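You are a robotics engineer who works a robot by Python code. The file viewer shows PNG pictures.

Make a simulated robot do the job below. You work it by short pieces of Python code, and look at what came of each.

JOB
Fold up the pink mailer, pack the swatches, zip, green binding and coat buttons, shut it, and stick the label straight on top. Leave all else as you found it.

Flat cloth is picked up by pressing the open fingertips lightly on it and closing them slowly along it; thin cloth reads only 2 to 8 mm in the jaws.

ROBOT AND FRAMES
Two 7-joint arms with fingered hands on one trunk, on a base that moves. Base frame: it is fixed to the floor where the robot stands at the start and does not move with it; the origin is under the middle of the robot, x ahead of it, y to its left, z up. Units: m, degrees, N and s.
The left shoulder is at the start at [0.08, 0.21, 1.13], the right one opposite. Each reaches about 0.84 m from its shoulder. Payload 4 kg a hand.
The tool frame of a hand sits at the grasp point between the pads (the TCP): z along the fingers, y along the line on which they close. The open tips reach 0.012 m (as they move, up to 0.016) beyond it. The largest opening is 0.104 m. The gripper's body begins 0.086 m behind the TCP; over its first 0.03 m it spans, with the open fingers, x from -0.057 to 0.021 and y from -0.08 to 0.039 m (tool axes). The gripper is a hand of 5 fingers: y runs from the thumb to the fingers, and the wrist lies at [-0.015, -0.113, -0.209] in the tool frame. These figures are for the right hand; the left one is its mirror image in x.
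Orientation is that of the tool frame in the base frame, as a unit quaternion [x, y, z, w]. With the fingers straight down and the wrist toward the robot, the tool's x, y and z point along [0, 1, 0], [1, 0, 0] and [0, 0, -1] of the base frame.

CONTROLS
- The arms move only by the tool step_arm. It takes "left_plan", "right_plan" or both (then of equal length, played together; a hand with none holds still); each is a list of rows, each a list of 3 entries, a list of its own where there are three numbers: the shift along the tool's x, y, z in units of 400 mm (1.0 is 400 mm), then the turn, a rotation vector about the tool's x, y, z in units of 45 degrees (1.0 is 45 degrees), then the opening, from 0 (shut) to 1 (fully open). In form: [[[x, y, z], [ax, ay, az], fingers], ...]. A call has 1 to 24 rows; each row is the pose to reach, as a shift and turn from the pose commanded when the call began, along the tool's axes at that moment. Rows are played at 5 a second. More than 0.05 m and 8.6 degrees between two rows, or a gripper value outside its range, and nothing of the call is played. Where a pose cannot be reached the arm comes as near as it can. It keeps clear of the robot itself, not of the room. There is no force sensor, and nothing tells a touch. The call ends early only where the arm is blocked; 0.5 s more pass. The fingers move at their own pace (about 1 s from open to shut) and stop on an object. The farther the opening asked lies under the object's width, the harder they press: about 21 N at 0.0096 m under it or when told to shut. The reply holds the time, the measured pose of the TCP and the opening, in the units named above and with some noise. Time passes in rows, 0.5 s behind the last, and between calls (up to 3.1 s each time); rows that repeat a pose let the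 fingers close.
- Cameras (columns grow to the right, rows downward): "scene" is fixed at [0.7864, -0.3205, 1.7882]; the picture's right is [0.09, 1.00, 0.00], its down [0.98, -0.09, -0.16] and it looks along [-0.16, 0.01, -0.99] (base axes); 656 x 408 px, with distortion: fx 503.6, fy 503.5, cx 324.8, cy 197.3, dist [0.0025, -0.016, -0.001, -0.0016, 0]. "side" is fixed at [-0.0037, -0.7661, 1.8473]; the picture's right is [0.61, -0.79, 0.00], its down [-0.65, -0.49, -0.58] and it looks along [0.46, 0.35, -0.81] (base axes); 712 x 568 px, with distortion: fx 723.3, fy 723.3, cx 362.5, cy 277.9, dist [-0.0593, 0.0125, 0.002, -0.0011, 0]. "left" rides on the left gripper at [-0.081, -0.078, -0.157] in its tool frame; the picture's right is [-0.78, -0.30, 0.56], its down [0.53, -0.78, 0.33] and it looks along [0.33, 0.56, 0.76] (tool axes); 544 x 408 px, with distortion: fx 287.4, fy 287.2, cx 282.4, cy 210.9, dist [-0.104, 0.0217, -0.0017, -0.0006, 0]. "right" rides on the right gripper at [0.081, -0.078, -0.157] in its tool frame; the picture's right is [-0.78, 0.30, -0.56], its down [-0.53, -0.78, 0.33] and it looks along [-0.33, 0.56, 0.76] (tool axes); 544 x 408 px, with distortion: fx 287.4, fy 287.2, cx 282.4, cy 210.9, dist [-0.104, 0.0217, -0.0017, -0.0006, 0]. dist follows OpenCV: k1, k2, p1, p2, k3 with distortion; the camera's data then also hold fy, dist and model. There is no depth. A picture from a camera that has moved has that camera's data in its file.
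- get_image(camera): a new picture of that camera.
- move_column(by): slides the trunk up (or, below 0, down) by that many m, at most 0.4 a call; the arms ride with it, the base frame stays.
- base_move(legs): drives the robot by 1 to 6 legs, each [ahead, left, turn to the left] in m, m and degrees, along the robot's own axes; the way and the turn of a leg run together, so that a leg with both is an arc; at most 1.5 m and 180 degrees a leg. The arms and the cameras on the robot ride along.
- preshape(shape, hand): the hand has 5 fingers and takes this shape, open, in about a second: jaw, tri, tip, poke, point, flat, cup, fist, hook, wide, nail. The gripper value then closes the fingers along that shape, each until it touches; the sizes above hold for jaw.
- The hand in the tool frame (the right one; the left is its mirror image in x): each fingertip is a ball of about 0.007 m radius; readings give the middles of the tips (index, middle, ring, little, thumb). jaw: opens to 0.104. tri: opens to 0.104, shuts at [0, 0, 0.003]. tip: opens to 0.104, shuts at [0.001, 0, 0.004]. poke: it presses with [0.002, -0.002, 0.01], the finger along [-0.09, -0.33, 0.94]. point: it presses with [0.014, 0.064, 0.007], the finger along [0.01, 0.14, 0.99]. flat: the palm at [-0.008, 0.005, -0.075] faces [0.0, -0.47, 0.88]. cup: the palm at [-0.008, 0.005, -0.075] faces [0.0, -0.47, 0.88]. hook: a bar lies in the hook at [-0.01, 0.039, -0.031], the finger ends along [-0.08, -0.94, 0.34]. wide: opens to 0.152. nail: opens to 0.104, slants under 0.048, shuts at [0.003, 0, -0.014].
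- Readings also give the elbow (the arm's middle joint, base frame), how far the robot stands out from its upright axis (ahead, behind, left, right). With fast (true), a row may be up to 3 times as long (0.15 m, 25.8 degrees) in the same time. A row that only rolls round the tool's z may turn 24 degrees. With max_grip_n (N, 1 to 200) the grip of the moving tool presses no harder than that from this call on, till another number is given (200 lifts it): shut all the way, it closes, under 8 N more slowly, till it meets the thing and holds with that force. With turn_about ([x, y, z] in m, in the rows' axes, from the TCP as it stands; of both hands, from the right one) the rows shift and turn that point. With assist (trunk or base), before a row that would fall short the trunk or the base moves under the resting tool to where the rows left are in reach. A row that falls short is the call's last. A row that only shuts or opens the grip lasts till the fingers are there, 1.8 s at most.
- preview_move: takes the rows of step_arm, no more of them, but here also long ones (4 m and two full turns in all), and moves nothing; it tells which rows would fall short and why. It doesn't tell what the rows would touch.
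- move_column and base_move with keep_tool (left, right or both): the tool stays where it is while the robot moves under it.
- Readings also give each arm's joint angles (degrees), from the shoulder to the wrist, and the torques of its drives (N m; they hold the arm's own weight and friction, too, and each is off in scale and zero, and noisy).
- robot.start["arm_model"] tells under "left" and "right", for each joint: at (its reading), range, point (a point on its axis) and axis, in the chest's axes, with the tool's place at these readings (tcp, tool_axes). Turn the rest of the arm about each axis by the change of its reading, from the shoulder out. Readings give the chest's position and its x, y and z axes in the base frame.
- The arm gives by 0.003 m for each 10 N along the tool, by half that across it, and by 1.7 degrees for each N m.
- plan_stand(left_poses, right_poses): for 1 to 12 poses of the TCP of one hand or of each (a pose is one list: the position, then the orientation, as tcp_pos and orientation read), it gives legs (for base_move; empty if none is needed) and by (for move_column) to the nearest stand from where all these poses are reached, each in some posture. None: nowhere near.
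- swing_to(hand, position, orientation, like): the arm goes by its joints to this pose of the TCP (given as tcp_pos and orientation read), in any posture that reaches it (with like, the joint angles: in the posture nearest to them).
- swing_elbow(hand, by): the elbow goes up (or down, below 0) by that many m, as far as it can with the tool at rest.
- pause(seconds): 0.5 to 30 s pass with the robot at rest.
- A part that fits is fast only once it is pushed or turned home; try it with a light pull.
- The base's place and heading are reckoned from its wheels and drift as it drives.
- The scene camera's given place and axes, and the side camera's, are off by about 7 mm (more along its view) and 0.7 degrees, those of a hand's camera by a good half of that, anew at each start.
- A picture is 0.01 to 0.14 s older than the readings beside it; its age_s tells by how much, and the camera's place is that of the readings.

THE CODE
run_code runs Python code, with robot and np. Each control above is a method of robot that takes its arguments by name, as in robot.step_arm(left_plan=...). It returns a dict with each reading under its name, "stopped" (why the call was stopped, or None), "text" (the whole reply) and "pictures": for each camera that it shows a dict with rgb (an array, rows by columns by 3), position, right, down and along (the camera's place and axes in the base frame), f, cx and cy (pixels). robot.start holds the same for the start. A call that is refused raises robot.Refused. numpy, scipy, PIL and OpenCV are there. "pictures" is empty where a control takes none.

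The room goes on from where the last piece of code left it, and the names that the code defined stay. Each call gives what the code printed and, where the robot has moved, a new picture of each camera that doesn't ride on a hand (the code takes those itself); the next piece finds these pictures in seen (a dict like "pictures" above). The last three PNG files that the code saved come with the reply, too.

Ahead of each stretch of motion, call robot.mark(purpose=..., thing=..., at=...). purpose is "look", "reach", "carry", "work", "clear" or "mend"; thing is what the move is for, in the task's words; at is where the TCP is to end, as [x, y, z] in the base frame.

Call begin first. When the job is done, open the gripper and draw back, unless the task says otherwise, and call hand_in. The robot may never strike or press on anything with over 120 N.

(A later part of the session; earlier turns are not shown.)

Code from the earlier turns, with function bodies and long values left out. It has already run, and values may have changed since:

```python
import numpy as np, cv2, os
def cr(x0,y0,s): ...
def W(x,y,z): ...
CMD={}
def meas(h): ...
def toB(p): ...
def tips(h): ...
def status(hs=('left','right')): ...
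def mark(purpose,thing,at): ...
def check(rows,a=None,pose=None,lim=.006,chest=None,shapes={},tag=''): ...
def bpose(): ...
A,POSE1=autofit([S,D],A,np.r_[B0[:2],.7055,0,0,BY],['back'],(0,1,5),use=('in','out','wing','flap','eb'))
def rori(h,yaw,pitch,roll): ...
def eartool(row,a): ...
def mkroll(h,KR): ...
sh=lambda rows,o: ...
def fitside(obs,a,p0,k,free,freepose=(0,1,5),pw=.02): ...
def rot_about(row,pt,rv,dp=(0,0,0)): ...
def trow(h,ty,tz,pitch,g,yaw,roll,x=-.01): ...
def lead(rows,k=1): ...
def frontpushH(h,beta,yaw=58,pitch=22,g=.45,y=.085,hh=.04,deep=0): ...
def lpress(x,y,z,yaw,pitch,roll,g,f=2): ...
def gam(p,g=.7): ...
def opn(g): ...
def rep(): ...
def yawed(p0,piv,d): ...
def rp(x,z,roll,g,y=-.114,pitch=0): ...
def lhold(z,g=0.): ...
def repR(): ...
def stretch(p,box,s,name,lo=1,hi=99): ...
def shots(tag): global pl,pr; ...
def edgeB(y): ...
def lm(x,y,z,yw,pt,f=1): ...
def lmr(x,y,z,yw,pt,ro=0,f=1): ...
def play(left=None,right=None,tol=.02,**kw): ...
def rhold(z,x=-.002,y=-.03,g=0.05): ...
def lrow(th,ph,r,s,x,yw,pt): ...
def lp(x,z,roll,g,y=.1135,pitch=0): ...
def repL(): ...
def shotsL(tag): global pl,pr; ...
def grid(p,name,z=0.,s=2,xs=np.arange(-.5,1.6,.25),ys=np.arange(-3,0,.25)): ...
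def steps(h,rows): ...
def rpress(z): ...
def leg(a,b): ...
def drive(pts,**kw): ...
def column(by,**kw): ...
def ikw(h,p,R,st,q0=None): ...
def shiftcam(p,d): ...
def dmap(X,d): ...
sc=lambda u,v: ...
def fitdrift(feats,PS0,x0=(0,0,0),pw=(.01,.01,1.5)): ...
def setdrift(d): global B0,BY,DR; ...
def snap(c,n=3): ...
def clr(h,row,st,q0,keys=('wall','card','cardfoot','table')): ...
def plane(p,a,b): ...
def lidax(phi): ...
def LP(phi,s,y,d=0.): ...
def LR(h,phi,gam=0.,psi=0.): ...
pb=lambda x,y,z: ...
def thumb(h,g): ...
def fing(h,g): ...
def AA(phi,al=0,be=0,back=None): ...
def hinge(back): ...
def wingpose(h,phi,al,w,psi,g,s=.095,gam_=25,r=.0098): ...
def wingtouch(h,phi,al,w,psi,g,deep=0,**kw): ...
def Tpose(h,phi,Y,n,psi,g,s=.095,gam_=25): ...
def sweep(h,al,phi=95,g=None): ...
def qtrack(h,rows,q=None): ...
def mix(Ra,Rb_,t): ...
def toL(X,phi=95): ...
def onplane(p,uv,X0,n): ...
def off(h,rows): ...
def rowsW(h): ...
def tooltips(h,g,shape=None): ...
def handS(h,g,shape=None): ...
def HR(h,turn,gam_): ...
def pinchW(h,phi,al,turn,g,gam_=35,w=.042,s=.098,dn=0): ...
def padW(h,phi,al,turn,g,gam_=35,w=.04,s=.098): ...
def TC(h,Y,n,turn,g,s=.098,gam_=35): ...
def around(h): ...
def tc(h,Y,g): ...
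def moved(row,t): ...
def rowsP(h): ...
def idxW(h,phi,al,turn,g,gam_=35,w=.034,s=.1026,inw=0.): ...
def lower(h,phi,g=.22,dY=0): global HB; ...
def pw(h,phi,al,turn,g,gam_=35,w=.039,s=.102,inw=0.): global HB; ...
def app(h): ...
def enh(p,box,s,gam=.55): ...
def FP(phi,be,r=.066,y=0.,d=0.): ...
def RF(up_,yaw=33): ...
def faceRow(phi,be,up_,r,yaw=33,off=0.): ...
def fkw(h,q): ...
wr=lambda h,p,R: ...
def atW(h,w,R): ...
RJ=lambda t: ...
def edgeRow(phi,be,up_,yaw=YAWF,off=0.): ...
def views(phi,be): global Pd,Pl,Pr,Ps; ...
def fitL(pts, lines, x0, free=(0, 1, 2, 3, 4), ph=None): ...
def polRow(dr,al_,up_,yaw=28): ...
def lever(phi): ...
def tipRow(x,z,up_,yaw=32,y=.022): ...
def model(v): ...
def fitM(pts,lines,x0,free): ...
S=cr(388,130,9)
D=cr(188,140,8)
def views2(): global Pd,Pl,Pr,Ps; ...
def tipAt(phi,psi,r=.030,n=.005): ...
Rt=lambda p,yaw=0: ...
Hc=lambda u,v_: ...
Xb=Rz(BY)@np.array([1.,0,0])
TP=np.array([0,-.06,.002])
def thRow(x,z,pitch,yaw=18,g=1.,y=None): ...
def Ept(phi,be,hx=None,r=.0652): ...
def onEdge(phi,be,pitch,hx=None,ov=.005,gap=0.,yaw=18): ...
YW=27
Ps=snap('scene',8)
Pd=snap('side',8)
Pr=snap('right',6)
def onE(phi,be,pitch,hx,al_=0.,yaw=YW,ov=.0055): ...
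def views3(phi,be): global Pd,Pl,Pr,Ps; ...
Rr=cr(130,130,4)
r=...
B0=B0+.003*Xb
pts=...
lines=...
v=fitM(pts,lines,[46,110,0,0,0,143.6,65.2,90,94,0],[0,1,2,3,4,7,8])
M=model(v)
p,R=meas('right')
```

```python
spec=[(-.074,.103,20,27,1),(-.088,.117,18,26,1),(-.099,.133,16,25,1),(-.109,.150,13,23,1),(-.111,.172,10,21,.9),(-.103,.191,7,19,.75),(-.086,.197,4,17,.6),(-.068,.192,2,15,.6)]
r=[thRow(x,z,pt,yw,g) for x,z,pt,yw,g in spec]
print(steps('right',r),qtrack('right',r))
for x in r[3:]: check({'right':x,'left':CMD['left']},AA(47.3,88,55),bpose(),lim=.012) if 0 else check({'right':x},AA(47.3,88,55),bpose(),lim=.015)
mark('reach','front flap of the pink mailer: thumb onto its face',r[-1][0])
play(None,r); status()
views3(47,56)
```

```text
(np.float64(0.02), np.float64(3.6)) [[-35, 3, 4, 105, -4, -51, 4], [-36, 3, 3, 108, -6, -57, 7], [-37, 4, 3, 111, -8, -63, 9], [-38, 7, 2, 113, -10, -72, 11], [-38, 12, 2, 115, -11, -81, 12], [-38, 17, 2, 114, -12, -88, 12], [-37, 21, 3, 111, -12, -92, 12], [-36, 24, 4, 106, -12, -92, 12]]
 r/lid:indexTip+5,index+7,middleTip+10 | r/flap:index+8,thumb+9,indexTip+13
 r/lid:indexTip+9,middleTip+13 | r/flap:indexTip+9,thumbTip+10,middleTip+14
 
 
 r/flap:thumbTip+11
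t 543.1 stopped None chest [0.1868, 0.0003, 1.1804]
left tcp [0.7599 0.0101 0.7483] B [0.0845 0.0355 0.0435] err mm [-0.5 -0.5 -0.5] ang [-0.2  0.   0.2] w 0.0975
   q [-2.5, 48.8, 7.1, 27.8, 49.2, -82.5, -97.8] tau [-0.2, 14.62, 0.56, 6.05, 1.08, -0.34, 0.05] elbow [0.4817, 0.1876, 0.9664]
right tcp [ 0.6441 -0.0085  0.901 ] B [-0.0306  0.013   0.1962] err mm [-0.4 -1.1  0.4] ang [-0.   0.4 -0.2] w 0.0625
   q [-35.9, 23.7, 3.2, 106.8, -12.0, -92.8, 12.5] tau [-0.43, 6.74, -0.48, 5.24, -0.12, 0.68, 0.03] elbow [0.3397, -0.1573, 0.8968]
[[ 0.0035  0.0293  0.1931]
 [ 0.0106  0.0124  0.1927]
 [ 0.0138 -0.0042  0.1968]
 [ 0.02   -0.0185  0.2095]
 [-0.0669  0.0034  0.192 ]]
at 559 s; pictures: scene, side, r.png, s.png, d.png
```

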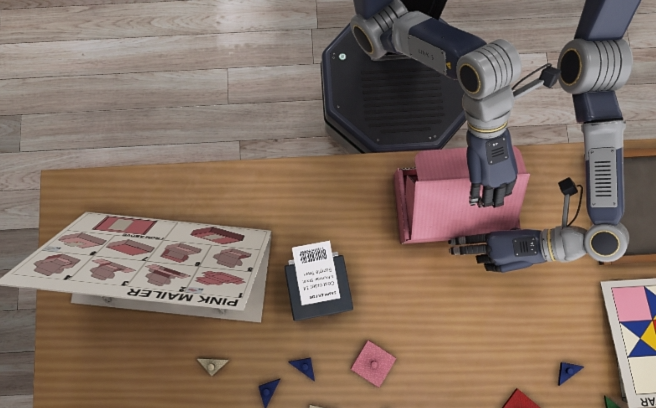

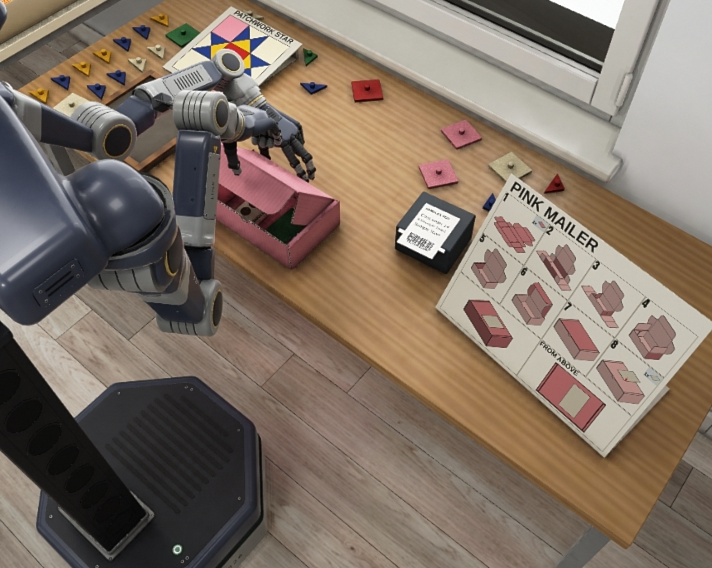

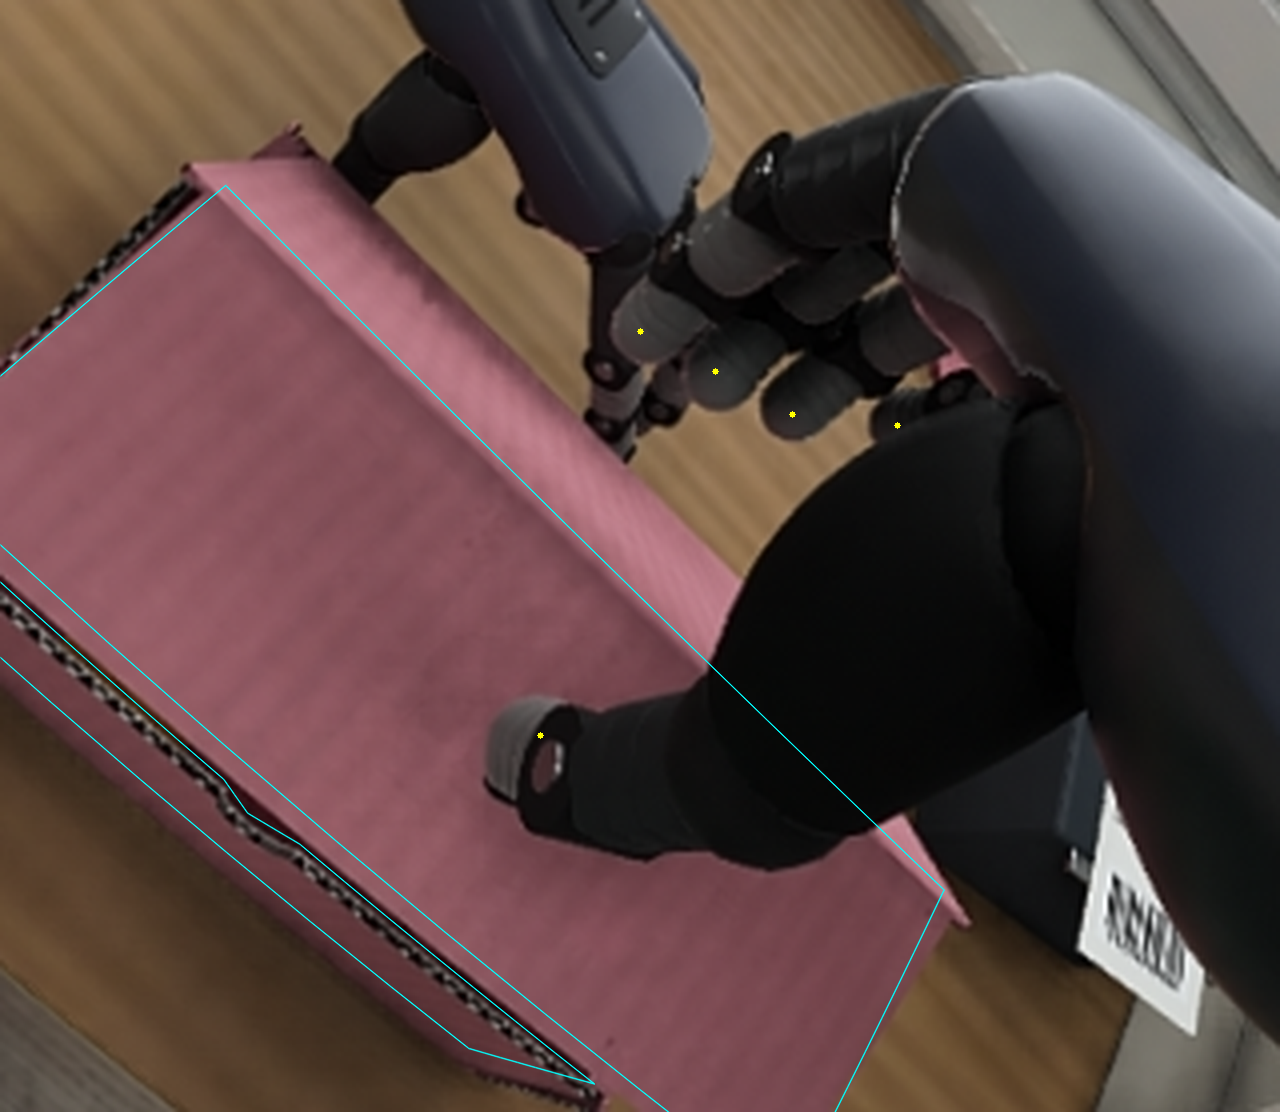

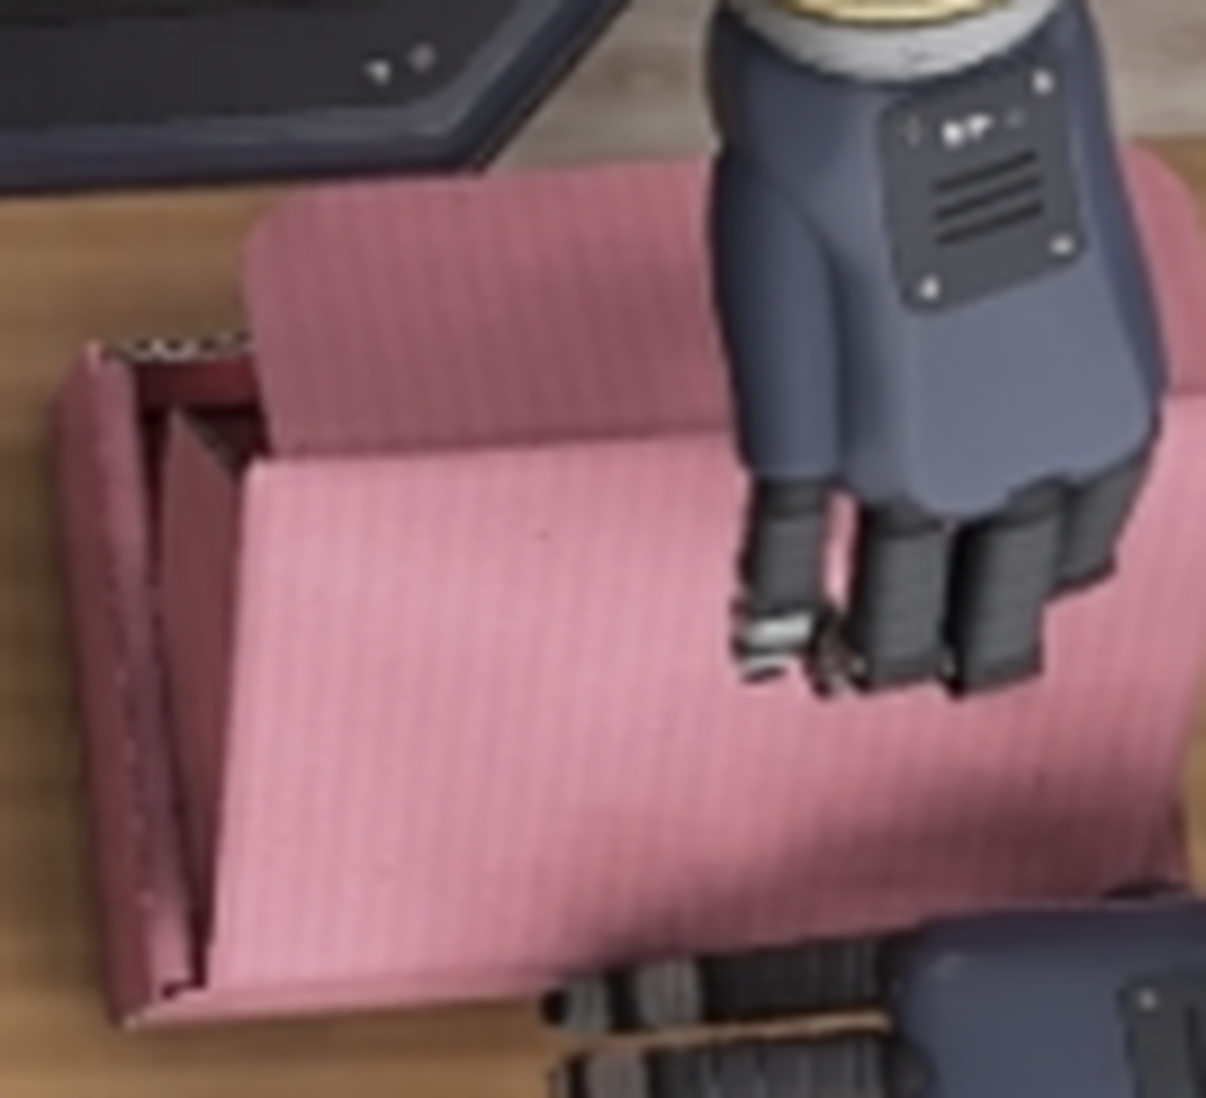

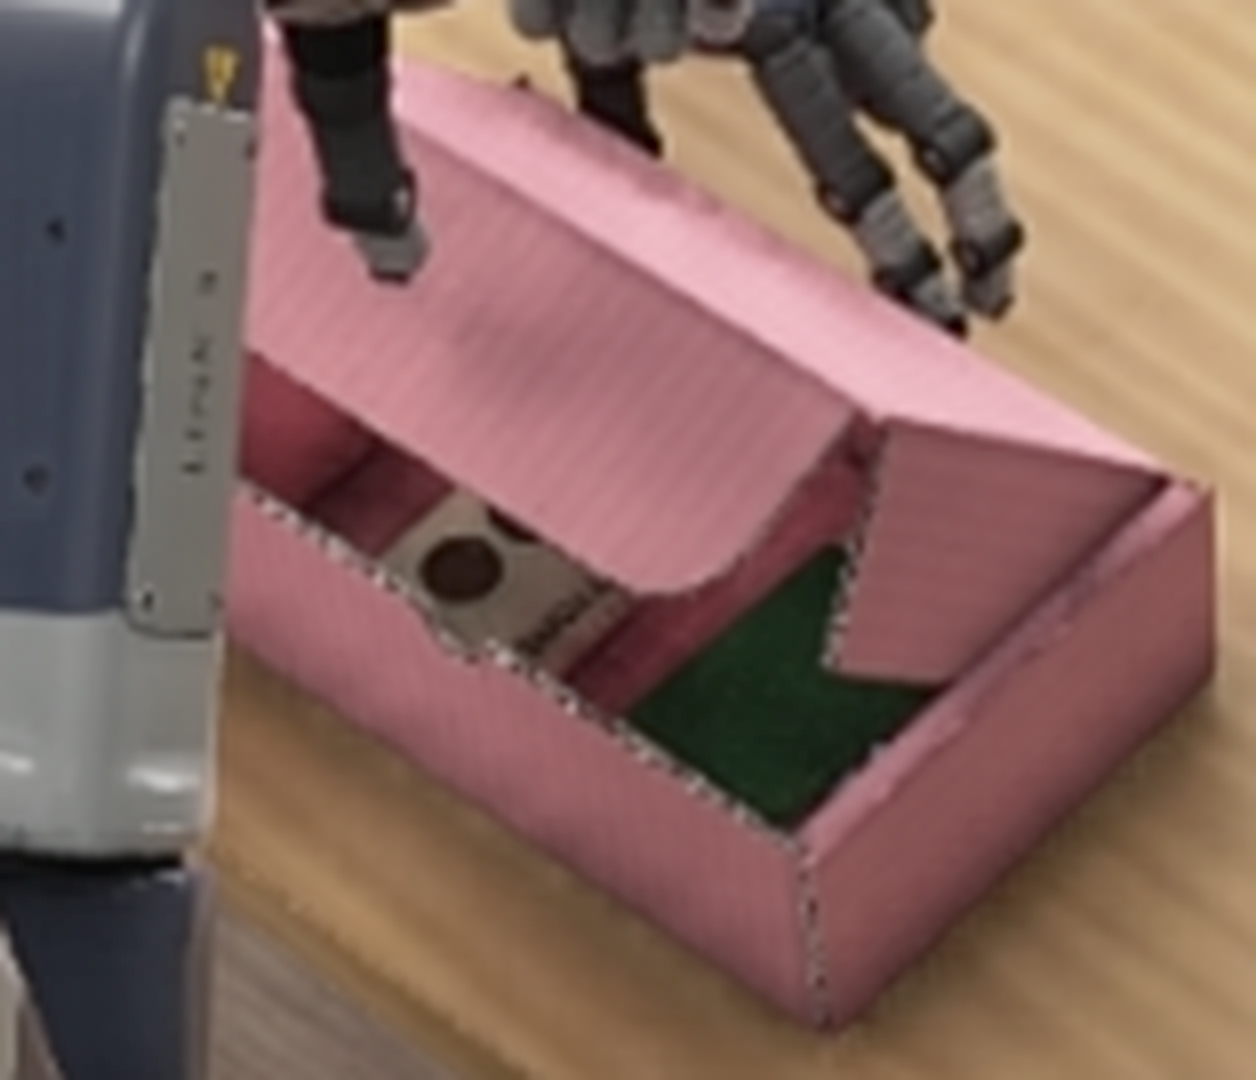

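```python
pts=[(Ps,S(246,461),'C',-.104),(Ps,S(207,987),'H',-.104),(Ps,S(103,355),'F',-.1133),(Ps,S(118,1026),'bb',-.119),
(Pd,D(880,420),'C',-.104),(Pd,D(1165,475),'H',-.104),(Pd,D(828,1032),'bf',-.117),(Pd,D(1216,668),'bb',-.117),(Pd,D(798,845),'F',-.1133),(Pr,Rr(187,165),'C',.104),(Pr,Rr(970,924),'C',-.104)]
lines=[(Ps,S(300,457),'C'),(Ps,S(600,438),'C'),(Ps,S(1185,397),'C'),(Ps,S(340,181),'E'),(Ps,S(660,162),'E'),(Pd,D(500,185),'C'),(Pd,D(800,375),'C'),(Pd,D(300,383),'E'),(Pd,D(580,562),'E'),
(Pr,Rr(100,668),'E'),(Pr,Rr(400,918),'E'),(Pr,Rr(540,1037),'E'),(Pr,Rr(100,684),'F')]
v=fitM(pts,lines,[47,66,-2,0,0,143.6,65.2,90,95,0],[0,1,2,3,4,7,8])
M=model(v)
for k in 'HCEF': print(k,toB(M[k](0.)).round(4))
G=.6
def faceT(phi,be,r,hx=.070,hz=.0705):
    f,p=np.radians(phi),np.radians(phi-be); return np.array([hx,hz])+.1436*np.array([-np.cos(f),np.sin(f)])+r*np.array([-np.cos(p),np.sin(p)])+.0095*np.array([np.sin(p),np.cos(p)])
for f,b,pt in [(47,66,2),(45,78,4),(43,90,7),(40,102,10),(35,110,13),(30,111,16),(26,110,17),(22,108,18),(19,104,20)]:
    c=faceT(f,b,.037); x=thRow(c[0],c[1],pt,15,G); print(f,b,c.round(4),'E',Ept(f,b,.07).round(4),end=' '); check({'right':x},AA(f,88,b,back=95),bpose(),lim=.012)
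```

```text
{'phi': 47.5, 'beta': 67.4, 'dx': -4.1, 'dy': -0.8, 'dyaw': 0.1, 'L': 143.6, 'Lf': 65.2, 'front': 92.2, 'back': 94.9, 'pitch': 0.0} res [ 1.4  0.   1.3 -0.5  1.   0.  -1.2  0.6 -1.4 -1.7 -0.8 -0.8 -0.2  1.2  0.3 -0.1  0.2  1.1  1.7  2.4 -1.3 -0.1 -0.1  0.3  0.6 -0.1  0.5 -0.4 -1.1  0.3  0.2
 -0.4  0.6 -0.5 -0.1]
H [ 0.0669 -0.0007  0.0717]
C [-0.0307 -0.0009  0.178 ]
E [-0.0929 -0.001   0.1559]
F [-0.0775 -0.001   0.069 ]
47 66 [-0.066   0.1725] E [-0.0896  0.1543]  r/flap:thumbTip-1
45 78 [-0.0677  0.1599] E [-0.0862  0.1365]  r/lid:indexTip+10 | r/flap:thumbTip-1,thumb+12
43 90 [-0.0672  0.1479] E [-0.0795  0.1208]  r/lid:indexTip+8,middleTip+11 | r/flap:thumbTip-1,thumb+11
40 102 [-0.0658  0.1346] E [-0.0706  0.1052]  r/lid:indexTip+7,middleTip+10 | r/flap:thumbTip-1,thumb+9
35 110 [-0.0664  0.1196] E [-0.0645  0.0899]  r/lid:indexTip+6,middleTip+8 | r/flap:thumbTip-1,thumb+8
30 111 [-0.0695  0.1072] E [-0.0646  0.0779]  r/lid:indexTip+5,middleTip+6 | r/flap:thumbTip-1,thumb+7
26 110 [-0.0724  0.0976] E [-0.0659  0.0686]  r/lid:indexTip+2,middleTip+3,ringTip+9 | r/flap:thumbTip-1,thumb+7
22 108 [-0.0752  0.088 ] E [-0.0677  0.0593]  r/front:thumbTip+11 | r/lid:indexTip-1,middleTip+0,ringTip+5,index+11 | r/flap:thumbTip-1,thumb+7
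19 104 [-0.0785  0.0812] E [-0.0715  0.0523]  r/front:thumbTip+5 | r/lid:indexTip-2,middleTip-1,ringTip+4,index+10 | r/flap:thumbTip-1,thumb+7
at 559 s; pictures: none, as the robot has not moved
```

```python
def tuck(f,b,pt,al_,hx=.070,r=.037,yaw=15):
    c=faceT(f,b,r,hx); p=np.radians(f-b); c=c-al_*np.array([np.sin(p),np.cos(p)]); return thRow(c[0],c[1],pt,yaw,G)
r=[tuck(47.5,66,2,-.004,.067),tuck(47,72,3,.001,.0675),tuck(46,81,5,.002,.0685),tuck(44,91,7,.0035,.0695),tuck(41.5,100,10,.0045),tuck(38,107,12,.005),tuck(33.5,111,14,.005)]
print(steps('right',r))
mark('work','front flap of the pink mailer: tuck it in',r[-1][0])
play(None,r); status()
views3(33.5,111)
```

```text
(np.float64(0.015), np.float64(3.0))
t 561.6 stopped None chest [0.1866, -0.0011, 1.1796]
left tcp [0.7602 0.0101 0.7486] B [0.0848 0.0355 0.0438] err mm [-0.2 -0.5 -0.2] ang [-0.2  0.1  0.3] w 0.0962
   q [-2.5, 49.1, 7.2, 27.2, 49.3, -82.3, -98.0] tau [-0.94, 14.39, 0.25, 5.06, 1.03, -0.88, 0.1] elbow [0.4852, 0.1855, 0.9673]
right tcp [ 0.646  -0.0082  0.8309] B [-0.0287  0.0134  0.1261] err mm [-2.8 -0.2 -0.3] ang [ 0.2  0.3 -0. ] w 0.0624
   q [-36.7, 6.0, 1.7, 105.7, -16.9, -63.6, 20.4] tau [0.93, 4.76, 1.35, 5.25, -0.46, 1.28, -0.03] elbow [0.2644, -0.2072, 0.8798]
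[[ 0.0059  0.0285  0.1311]
 [ 0.0106  0.0115  0.1313]
 [ 0.0156 -0.003   0.1343]
 [ 0.0183 -0.0191  0.1476]
 [-0.0666  0.0042  0.1135]]
at 577 s; pictures: scene, side, r.png, s.png, d.png
```

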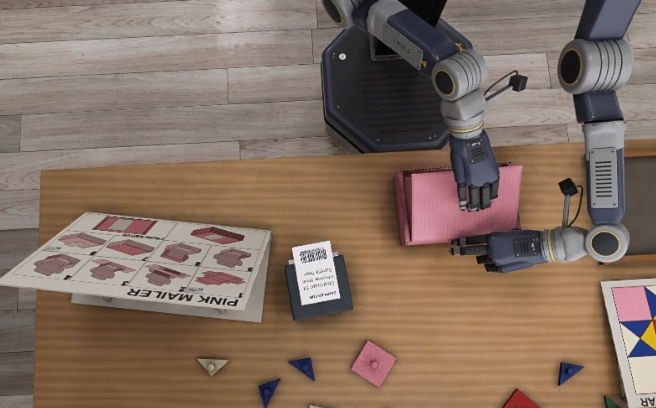

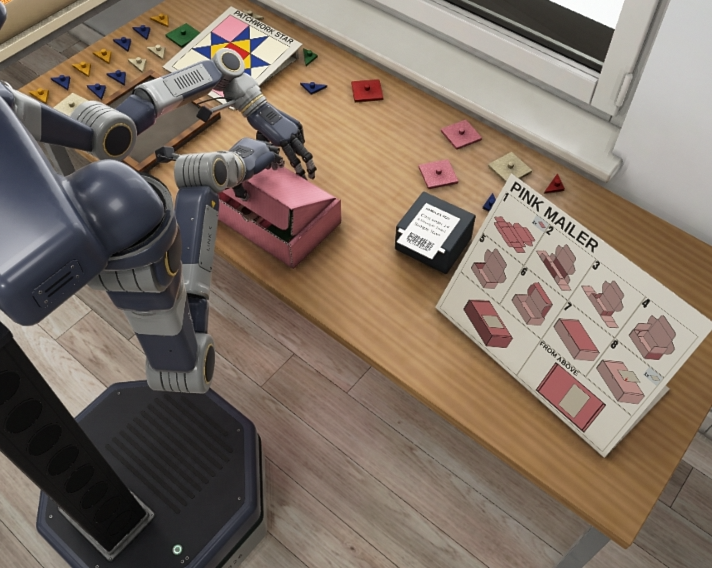

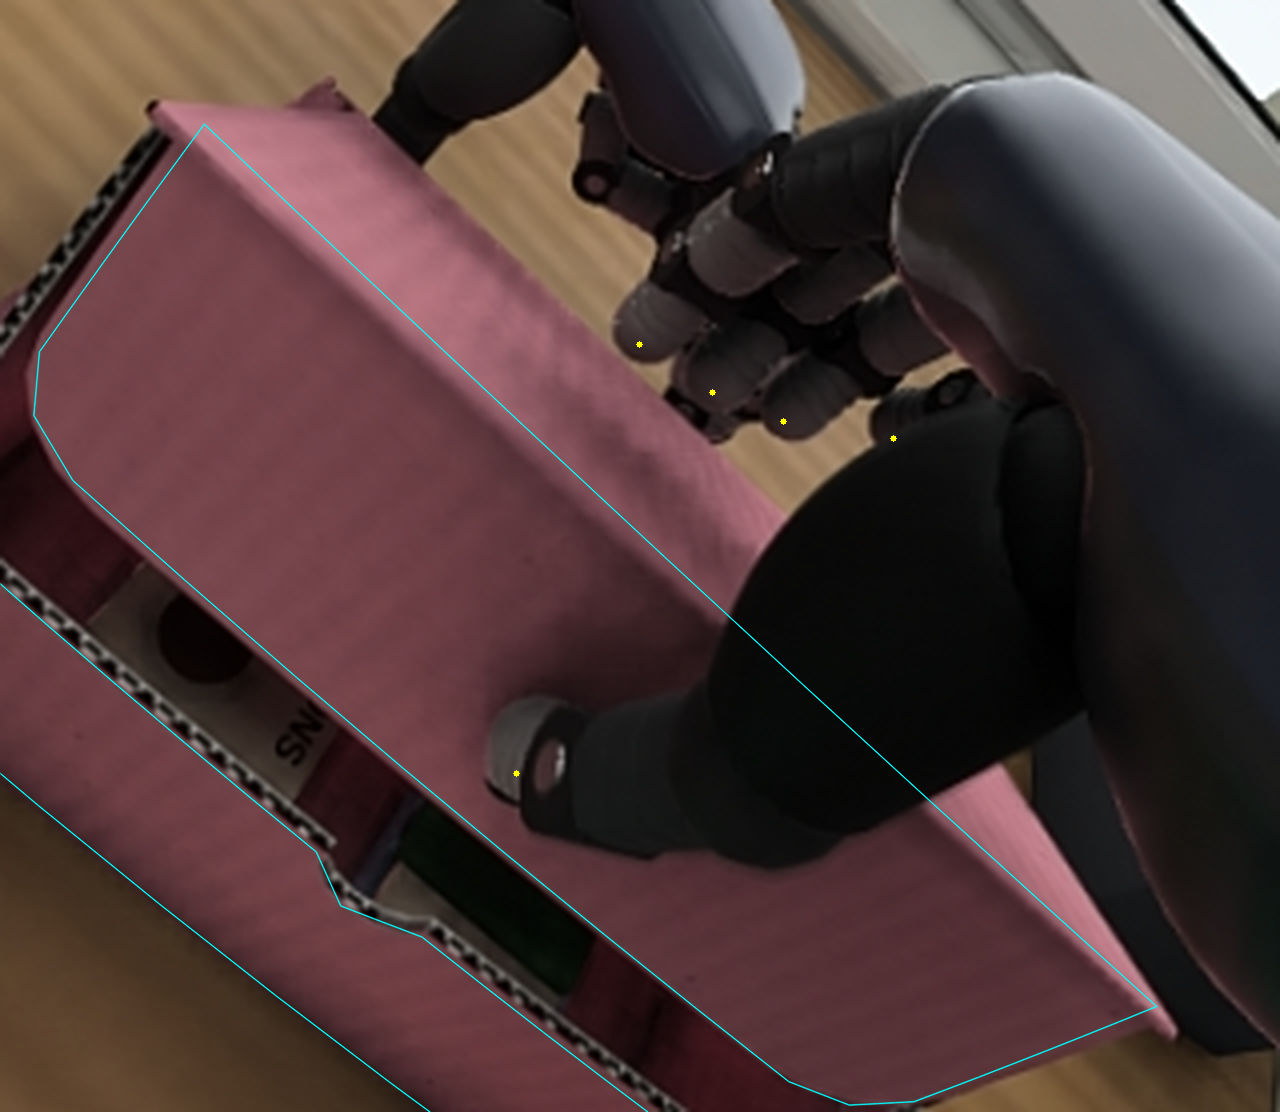

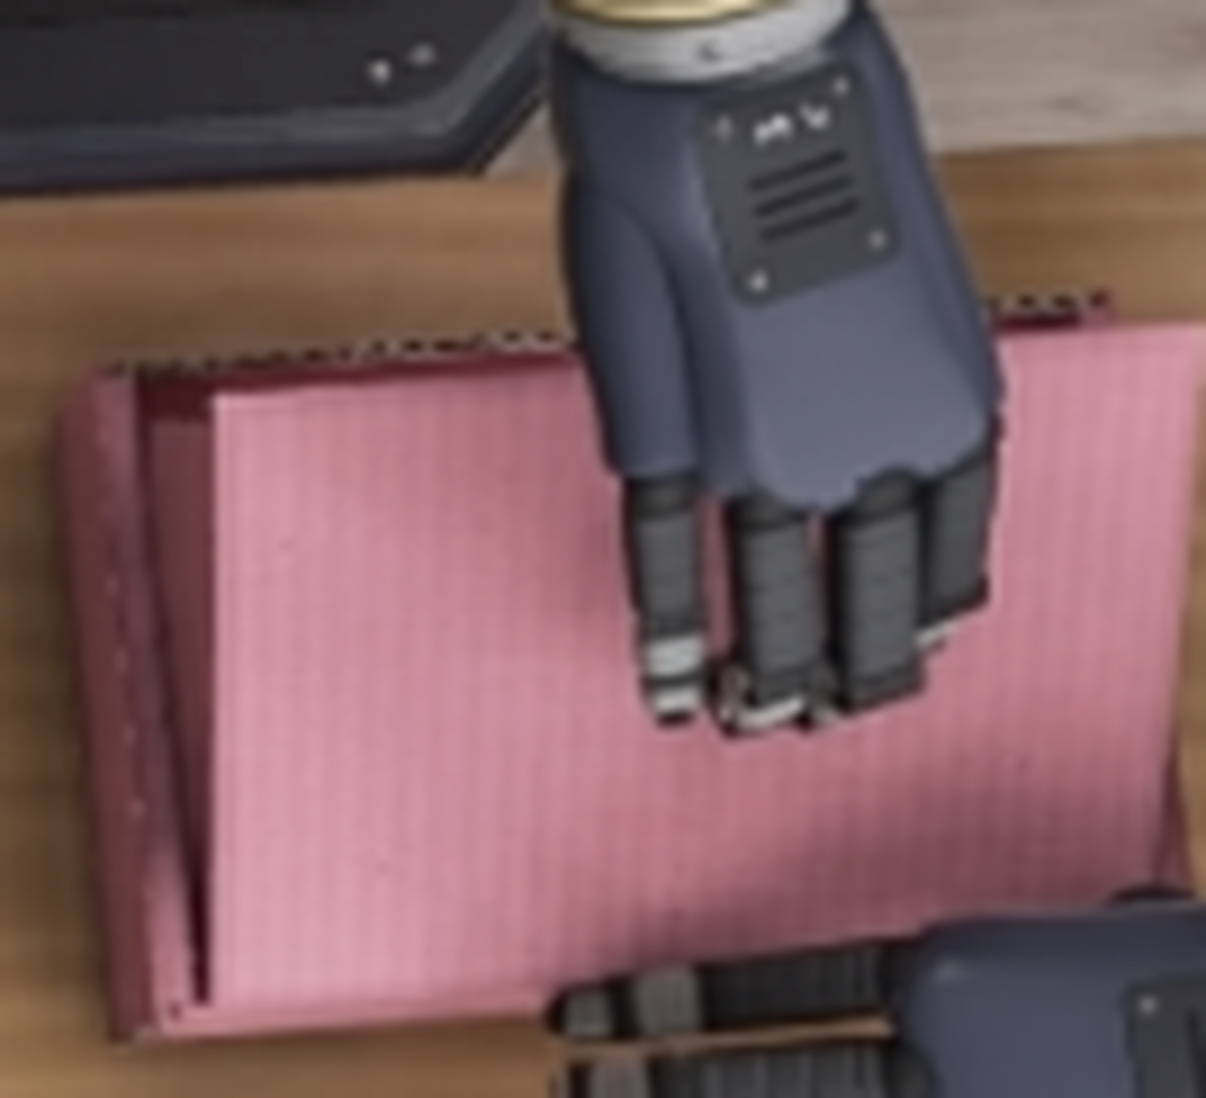

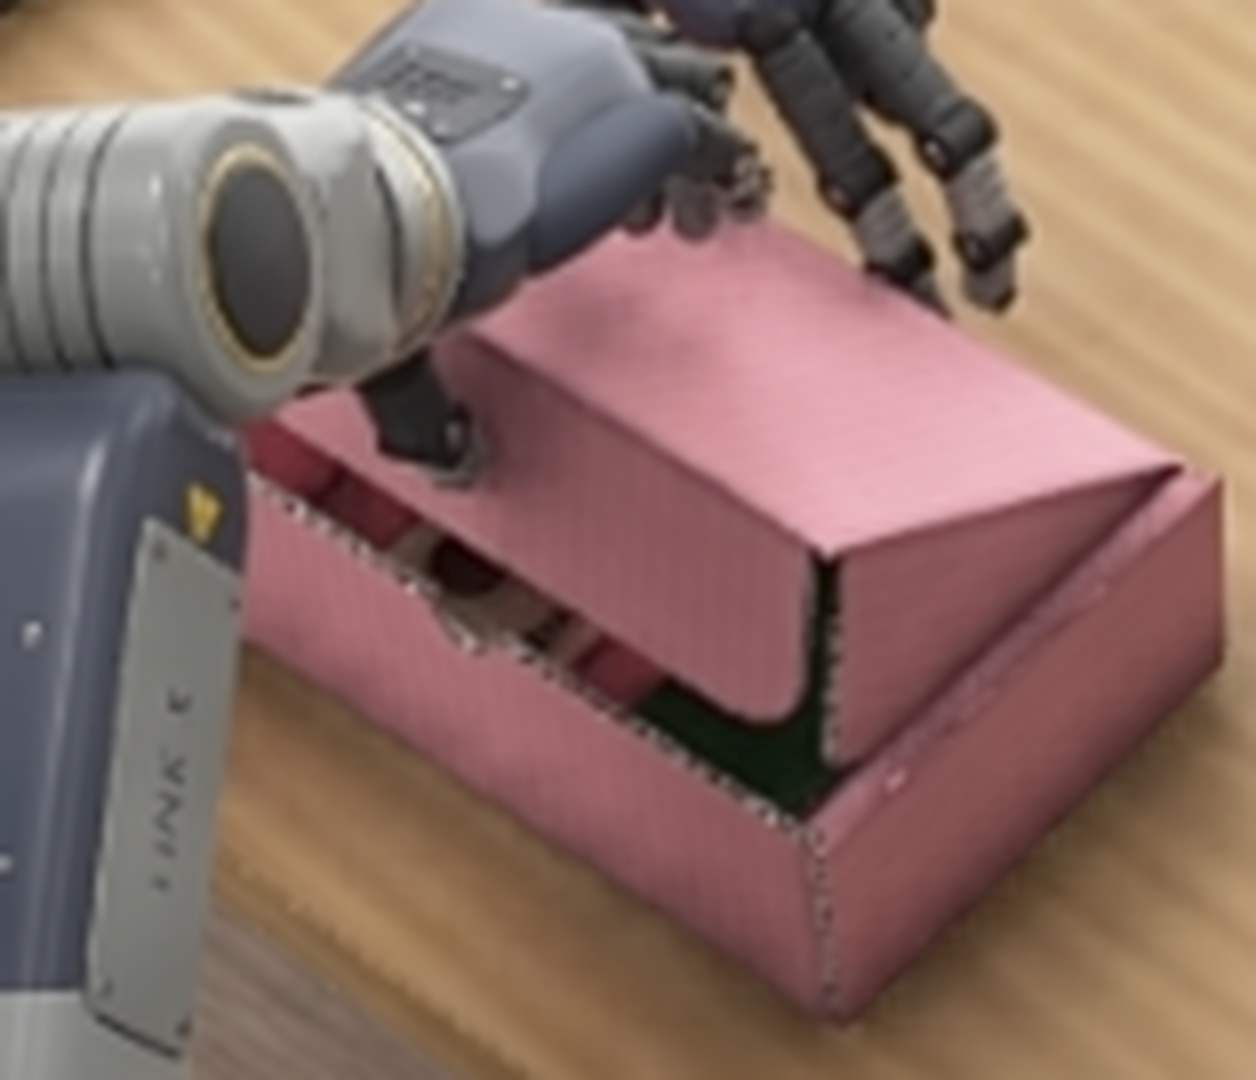

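```python
pts=[(Ps,S(212,396),'C',-.104),(Ps,S(210,1005),'H',-.104),(Ps,S(103,372),'F',-.1133),(Ps,S(1110,297),'F',.1133),(Ps,S(112,1042),'bb',-.119),
(Pd,D(835,556),'C',-.104),(Pd,D(1183,466),'H',-.104),(Pd,D(843,1026),'bf',-.117),(Pd,D(1225,658),'bb',-.117),(Pd,D(808,832),'F',-.1133),(Pr,Rr(152,103),'C',.104),(Pr,Rr(1176,1036),'C',-.104)]
lines=[(Ps,S(300,391),'C'),(Ps,S(560,371),'C'),(Ps,S(1150,324),'C'),(Pd,D(550,378),'C'),(Pd,D(750,513),'C'),(Pd,D(320,452),'E'),(Pd,D(700,698),'E'),
(Pr,Rr(150,562),'E'),(Pr,Rr(400,775),'E'),(Pr,Rr(650,978),'E'),(Pr,Rr(100,655),'F'),(Pr,Rr(600,1055),'F')]
v=fitM(pts,lines,[33,111,0,0,0,143.6,65.2,92,95,0],[0,1,2,3,4,7,8])
M=model(v)
for k in 'HCEF': print(k,toB(M[k](0.)).round(4))
gap=toB(M['E'](0.))[0]-toB(M['F'](0.))[0]; print('gap',gap)
if gap>.006:
    r=[tuck(30,111.5,16,.005),tuck(26.5,111.5,17.5,.005),tuck(23.5,110,19,.0045),tuck(21,107,20,.0035)]
    mark('work','front flap of the pink mailer: tuck it in',r[-1][0])
    play(None,r); status(); views3(21,107)
```

```text
{'phi': 32.7, 'beta': 112.5, 'dx': -0.3, 'dy': 0.1, 'dyaw': 0.3, 'L': 143.6, 'Lf': 65.2, 'front': 92.5, 'back': 94.4, 'pitch': 0.0} res [ 1.8 -0.3  1.8 -0.4  1.6  0.3 -0.9  0.2  0.2  0.7 -2.3 -1.9 -2.  -1.4 -0.9  0.4  0.1 -0.3  0.3  1.   1.9  1.3 -0.5  0.2  0.4  0.4  0.2 -0.3 -1.4 -0.7 -1.
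  0.1  0.2  0.2 -0.3  0.4]
H [0.0711 0.0004 0.072 ]
C [-0.0511 -0.0002  0.1496]
E [-0.0634 -0.0003  0.0844]
F [-0.0732 -0.0003  0.0689]
gap 0.009830072089629327
t 579.4 stopped None chest [0.1868, -0.0014, 1.1796]
left tcp [0.7604 0.0109 0.7488] B [0.085  0.0363 0.044 ] err mm [-0.   0.3  0. ] ang [-0.4  0.1  0.2] w 0.091
   q [-2.5, 49.1, 7.2, 27.2, 49.4, -82.3, -97.9] tau [-0.81, 12.7, 0.02, 4.62, 0.62, -1.12, 0.08] elbow [0.4852, 0.1855, 0.9673]
right tcp [ 0.6349 -0.0071  0.8067] B [-0.0399  0.0141  0.1019] err mm [-2.   0.8  0.8] ang [-0.   0.3  0. ] w 0.0614
   q [-38.1, -2.1, 0.1, 104.8, -24.3, -50.6, 28.8] tau [0.48, 4.17, 0.89, 5.96, -0.32, 1.12, 0.02] elbow [0.2329, -0.231, 0.8789]
[[-0.0059  0.0291  0.1107]
 [-0.0013  0.0121  0.111 ]
 [ 0.0035 -0.0024  0.1141]
 [ 0.0049 -0.0188  0.1272]
 [-0.0735  0.0045  0.0864]]
at 596 s; pictures: scene, side, r.png, s.png, d.png
```

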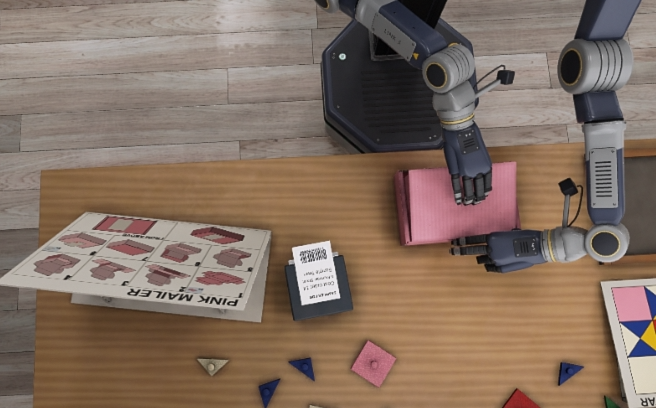

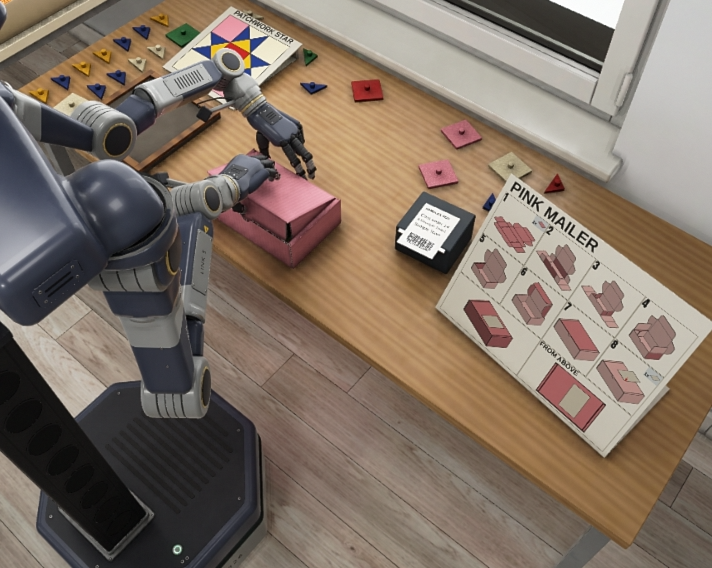

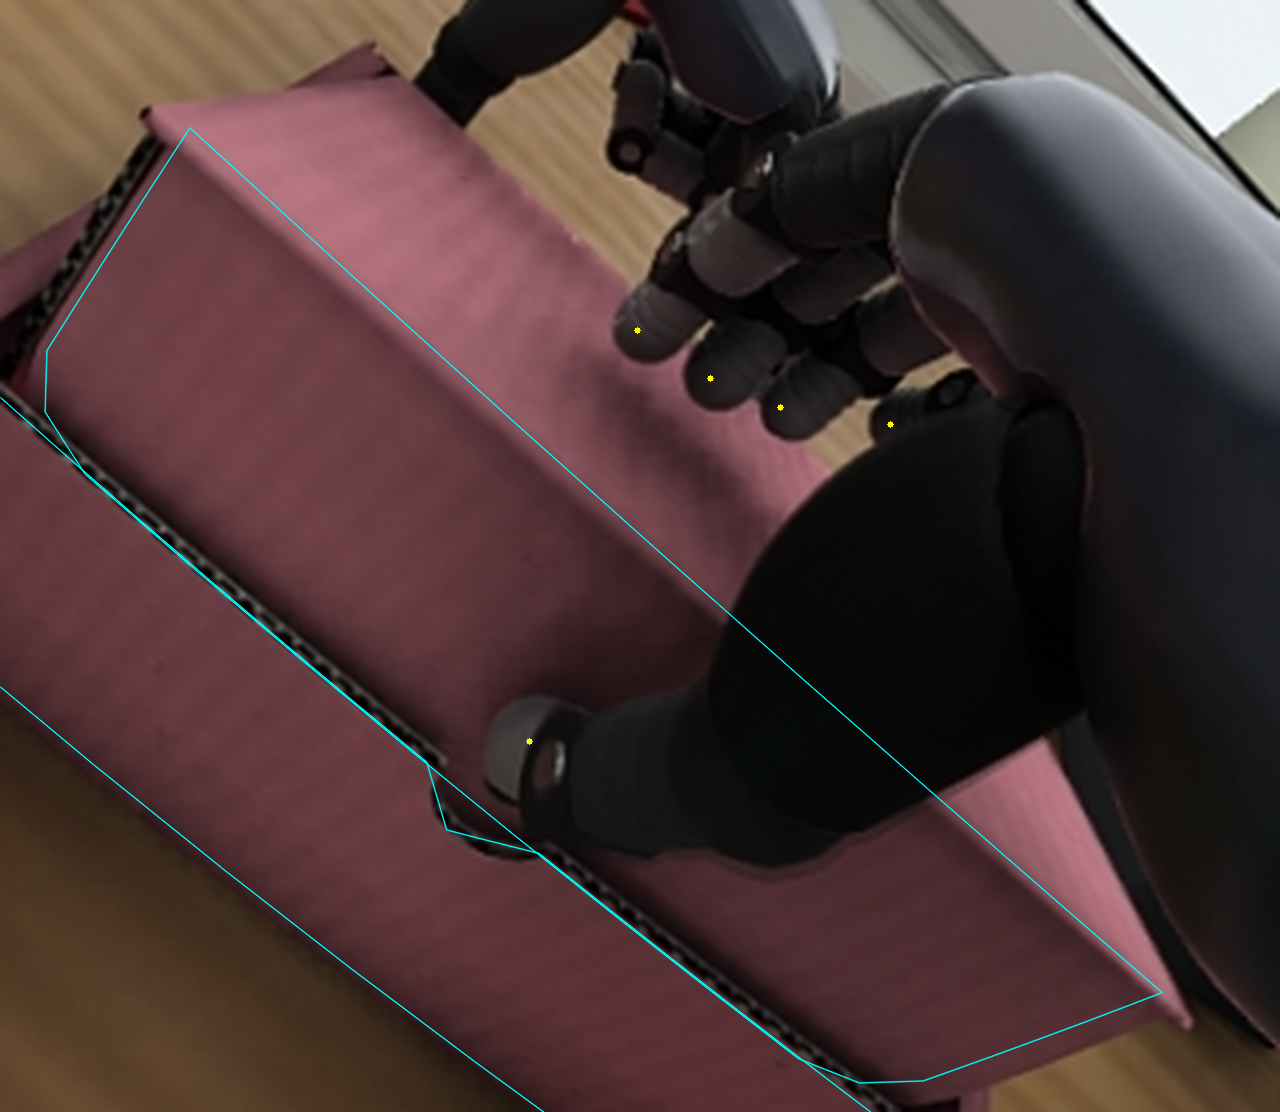

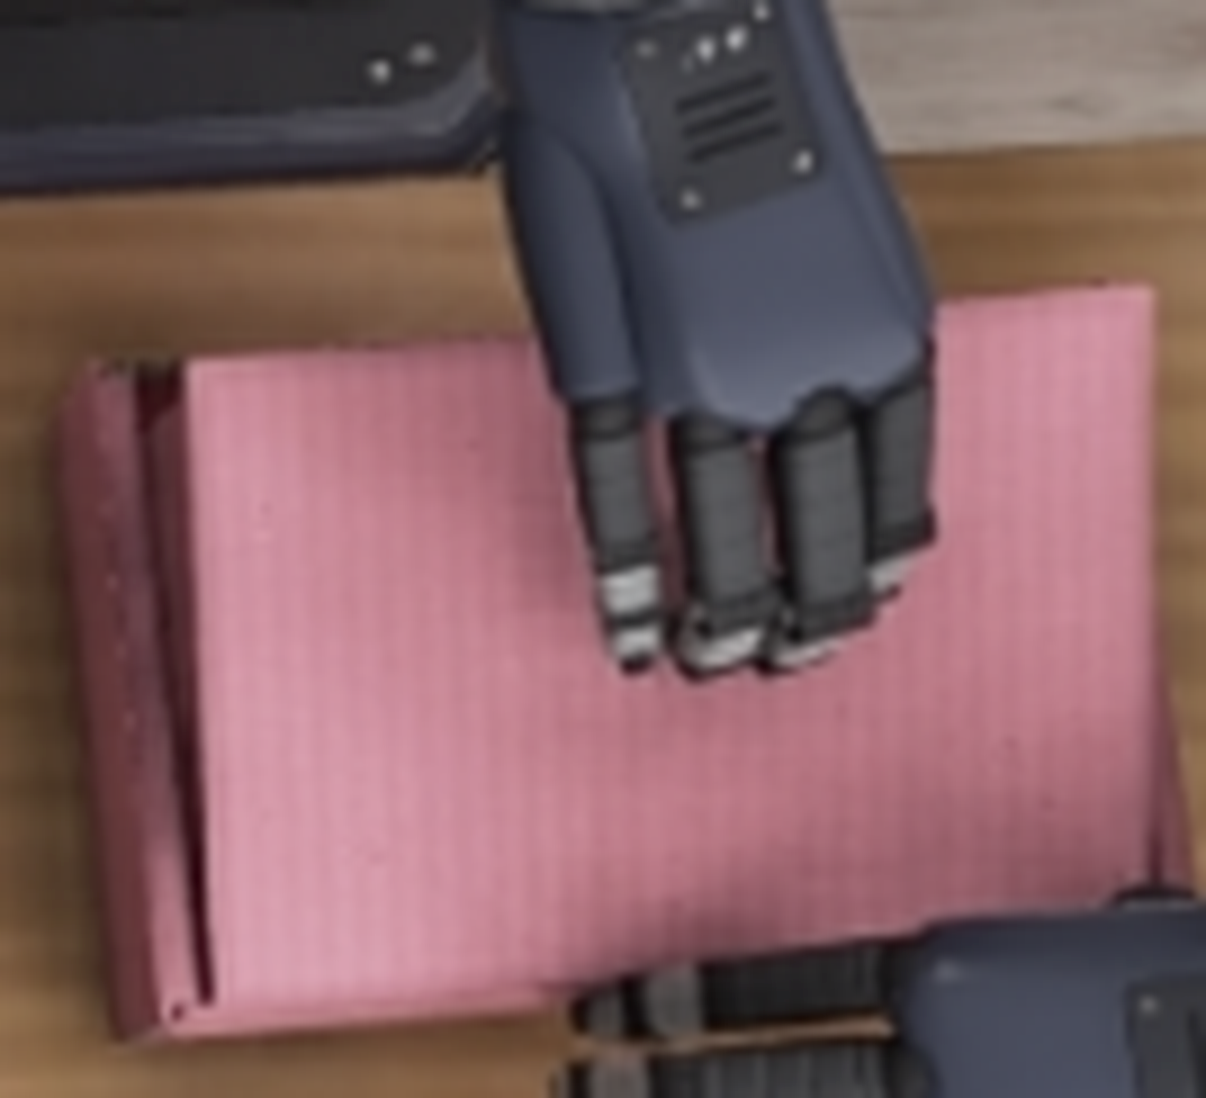

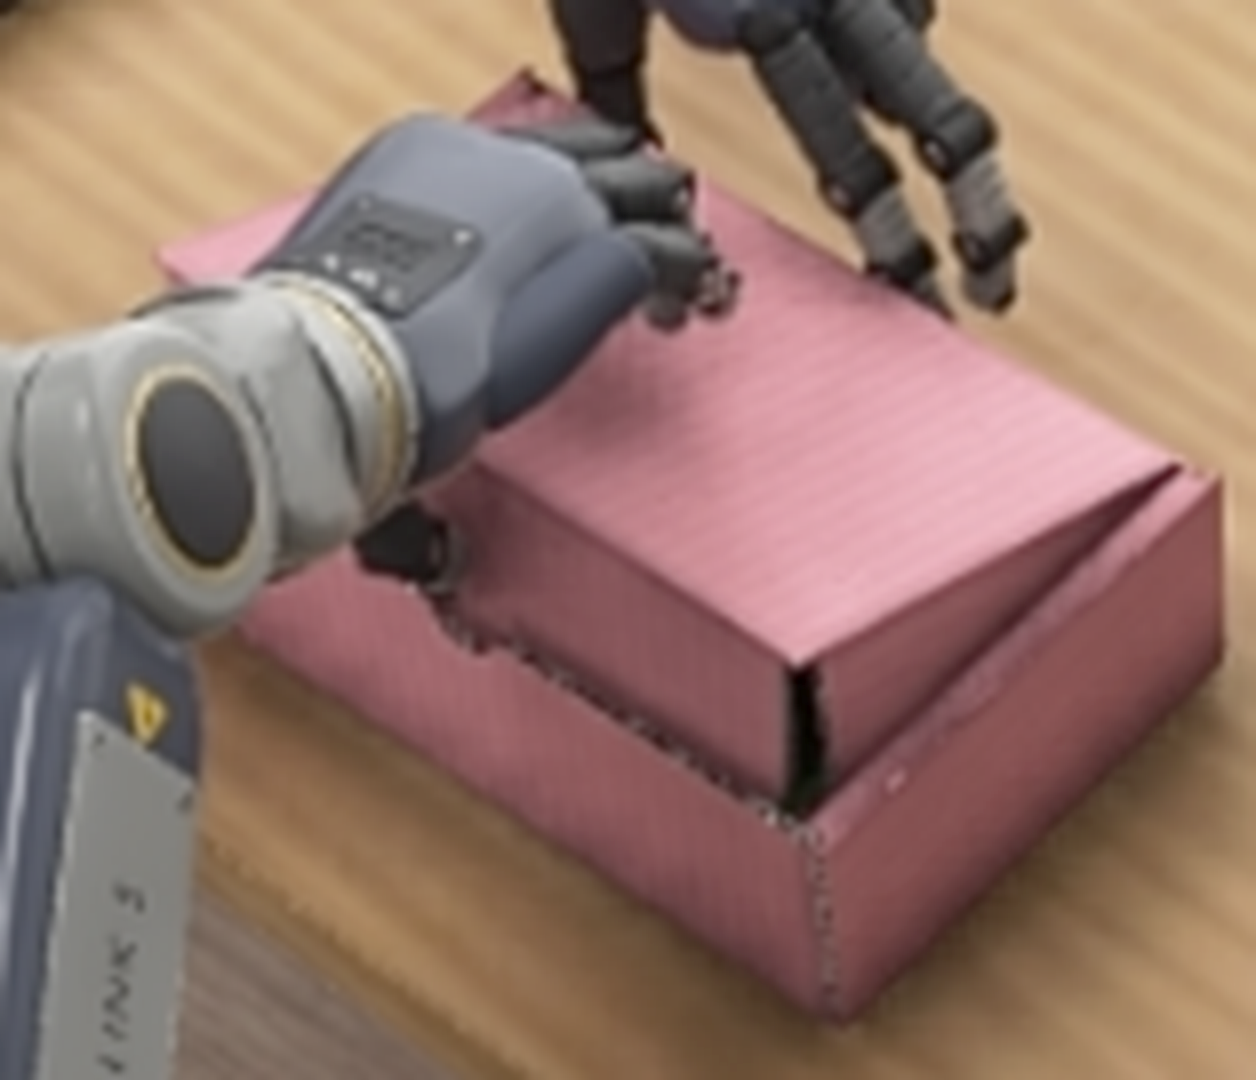

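```python
def fRow(x,z,pitch,yaw=12,g=G,y=.012):
    R=rori('right',yaw,pitch,0); tp=tooltips('right',g,'jaw')[:2].mean(0); return [W(x,y,z)-R@tp,R,g]
print(toB(CMD['right'][0]+CMD['right'][1]@tooltips('right',G,'jaw')[:2].mean(0)))
r=[fRow(-.013,.114,20,14,y=.019),fRow(-.027,.119,20,13,y=.017),fRow(-.039,.120,19,12,y=.015),fRow(-.043,.109,18,11,y=.014),fRow(-.046,.097,17,10,y=.014),fRow(-.048,.087,16,9,y=.014),fRow(-.049,.079,15,8,y=.014),fRow(-.049,.0745,15,8,y=.014)]
for x,f,b in zip(r,[21,21,20,15,9,4,0,-1],[103,103,103,101,97,93,90,89]): check({'right':x},AA(f,88,b,back=94.5),bpose(),lim=.01)
mark('work','lid of the pink mailer: press it shut',r[-1][0])
play(None,r); status(); views3(0,90)
```

```text
[-0.0013  0.0205  0.1107]
 r/lid:indexTip-0,middleTip+1,ringTip+6 | r/flap:thumbTip+6
 r/lid:indexTip-1,middleTip+0,ringTip+5
 r/lid:indexTip-2,middleTip-1,ringTip+4
 r/lid:indexTip-3,middleTip-3,ringTip+2,index+10
 r/lid:middleTip-3,indexTip-3,ringTip+2
 r/lid:middleTip-3,indexTip-2,ringTip+2
 r/lid:middleTip-2,indexTip-2,ringTip+2
 r/lid:middleTip-5,indexTip-4,ringTip-1,index+9
t 598.4 stopped None chest [0.1867, -0.0012, 1.1796]
left tcp [0.759  0.0105 0.7478] B [0.0836 0.0358 0.043 ] err mm [-1.4 -0.1 -1. ] ang [-0.1  0.2  0.1] w 0.0981
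   q [-2.5, 48.9, 7.1, 27.4, 49.2, -82.4, -97.9] tau [-0.22, 14.95, 0.48, 5.84, 1.07, -0.28, 0.04] elbow [0.4842, 0.1855, 0.968]
right tcp [ 0.5869 -0.008   0.7749] B [-0.0878  0.0116  0.0701] err mm [-1.   0.4  1.9] ang [-0.2 -0.1  0.1] w 0.0634
   q [-41.2, -6.2, -6.2, 104.7, -36.1, -58.9, 46.2] tau [0.12, 2.66, -0.04, 4.95, -0.16, 0.16, 0.08] elbow [0.2181, -0.2474, 0.8827]
[[-0.0517  0.0225  0.0759]
 [-0.0479  0.0058  0.0764]
 [-0.046  -0.0099  0.0794]
 [-0.0455 -0.0261  0.0928]
 [-0.1244  0.0063  0.0573]]
at 598 s; pictures: scene, side, r.png, s.png, d.png
```

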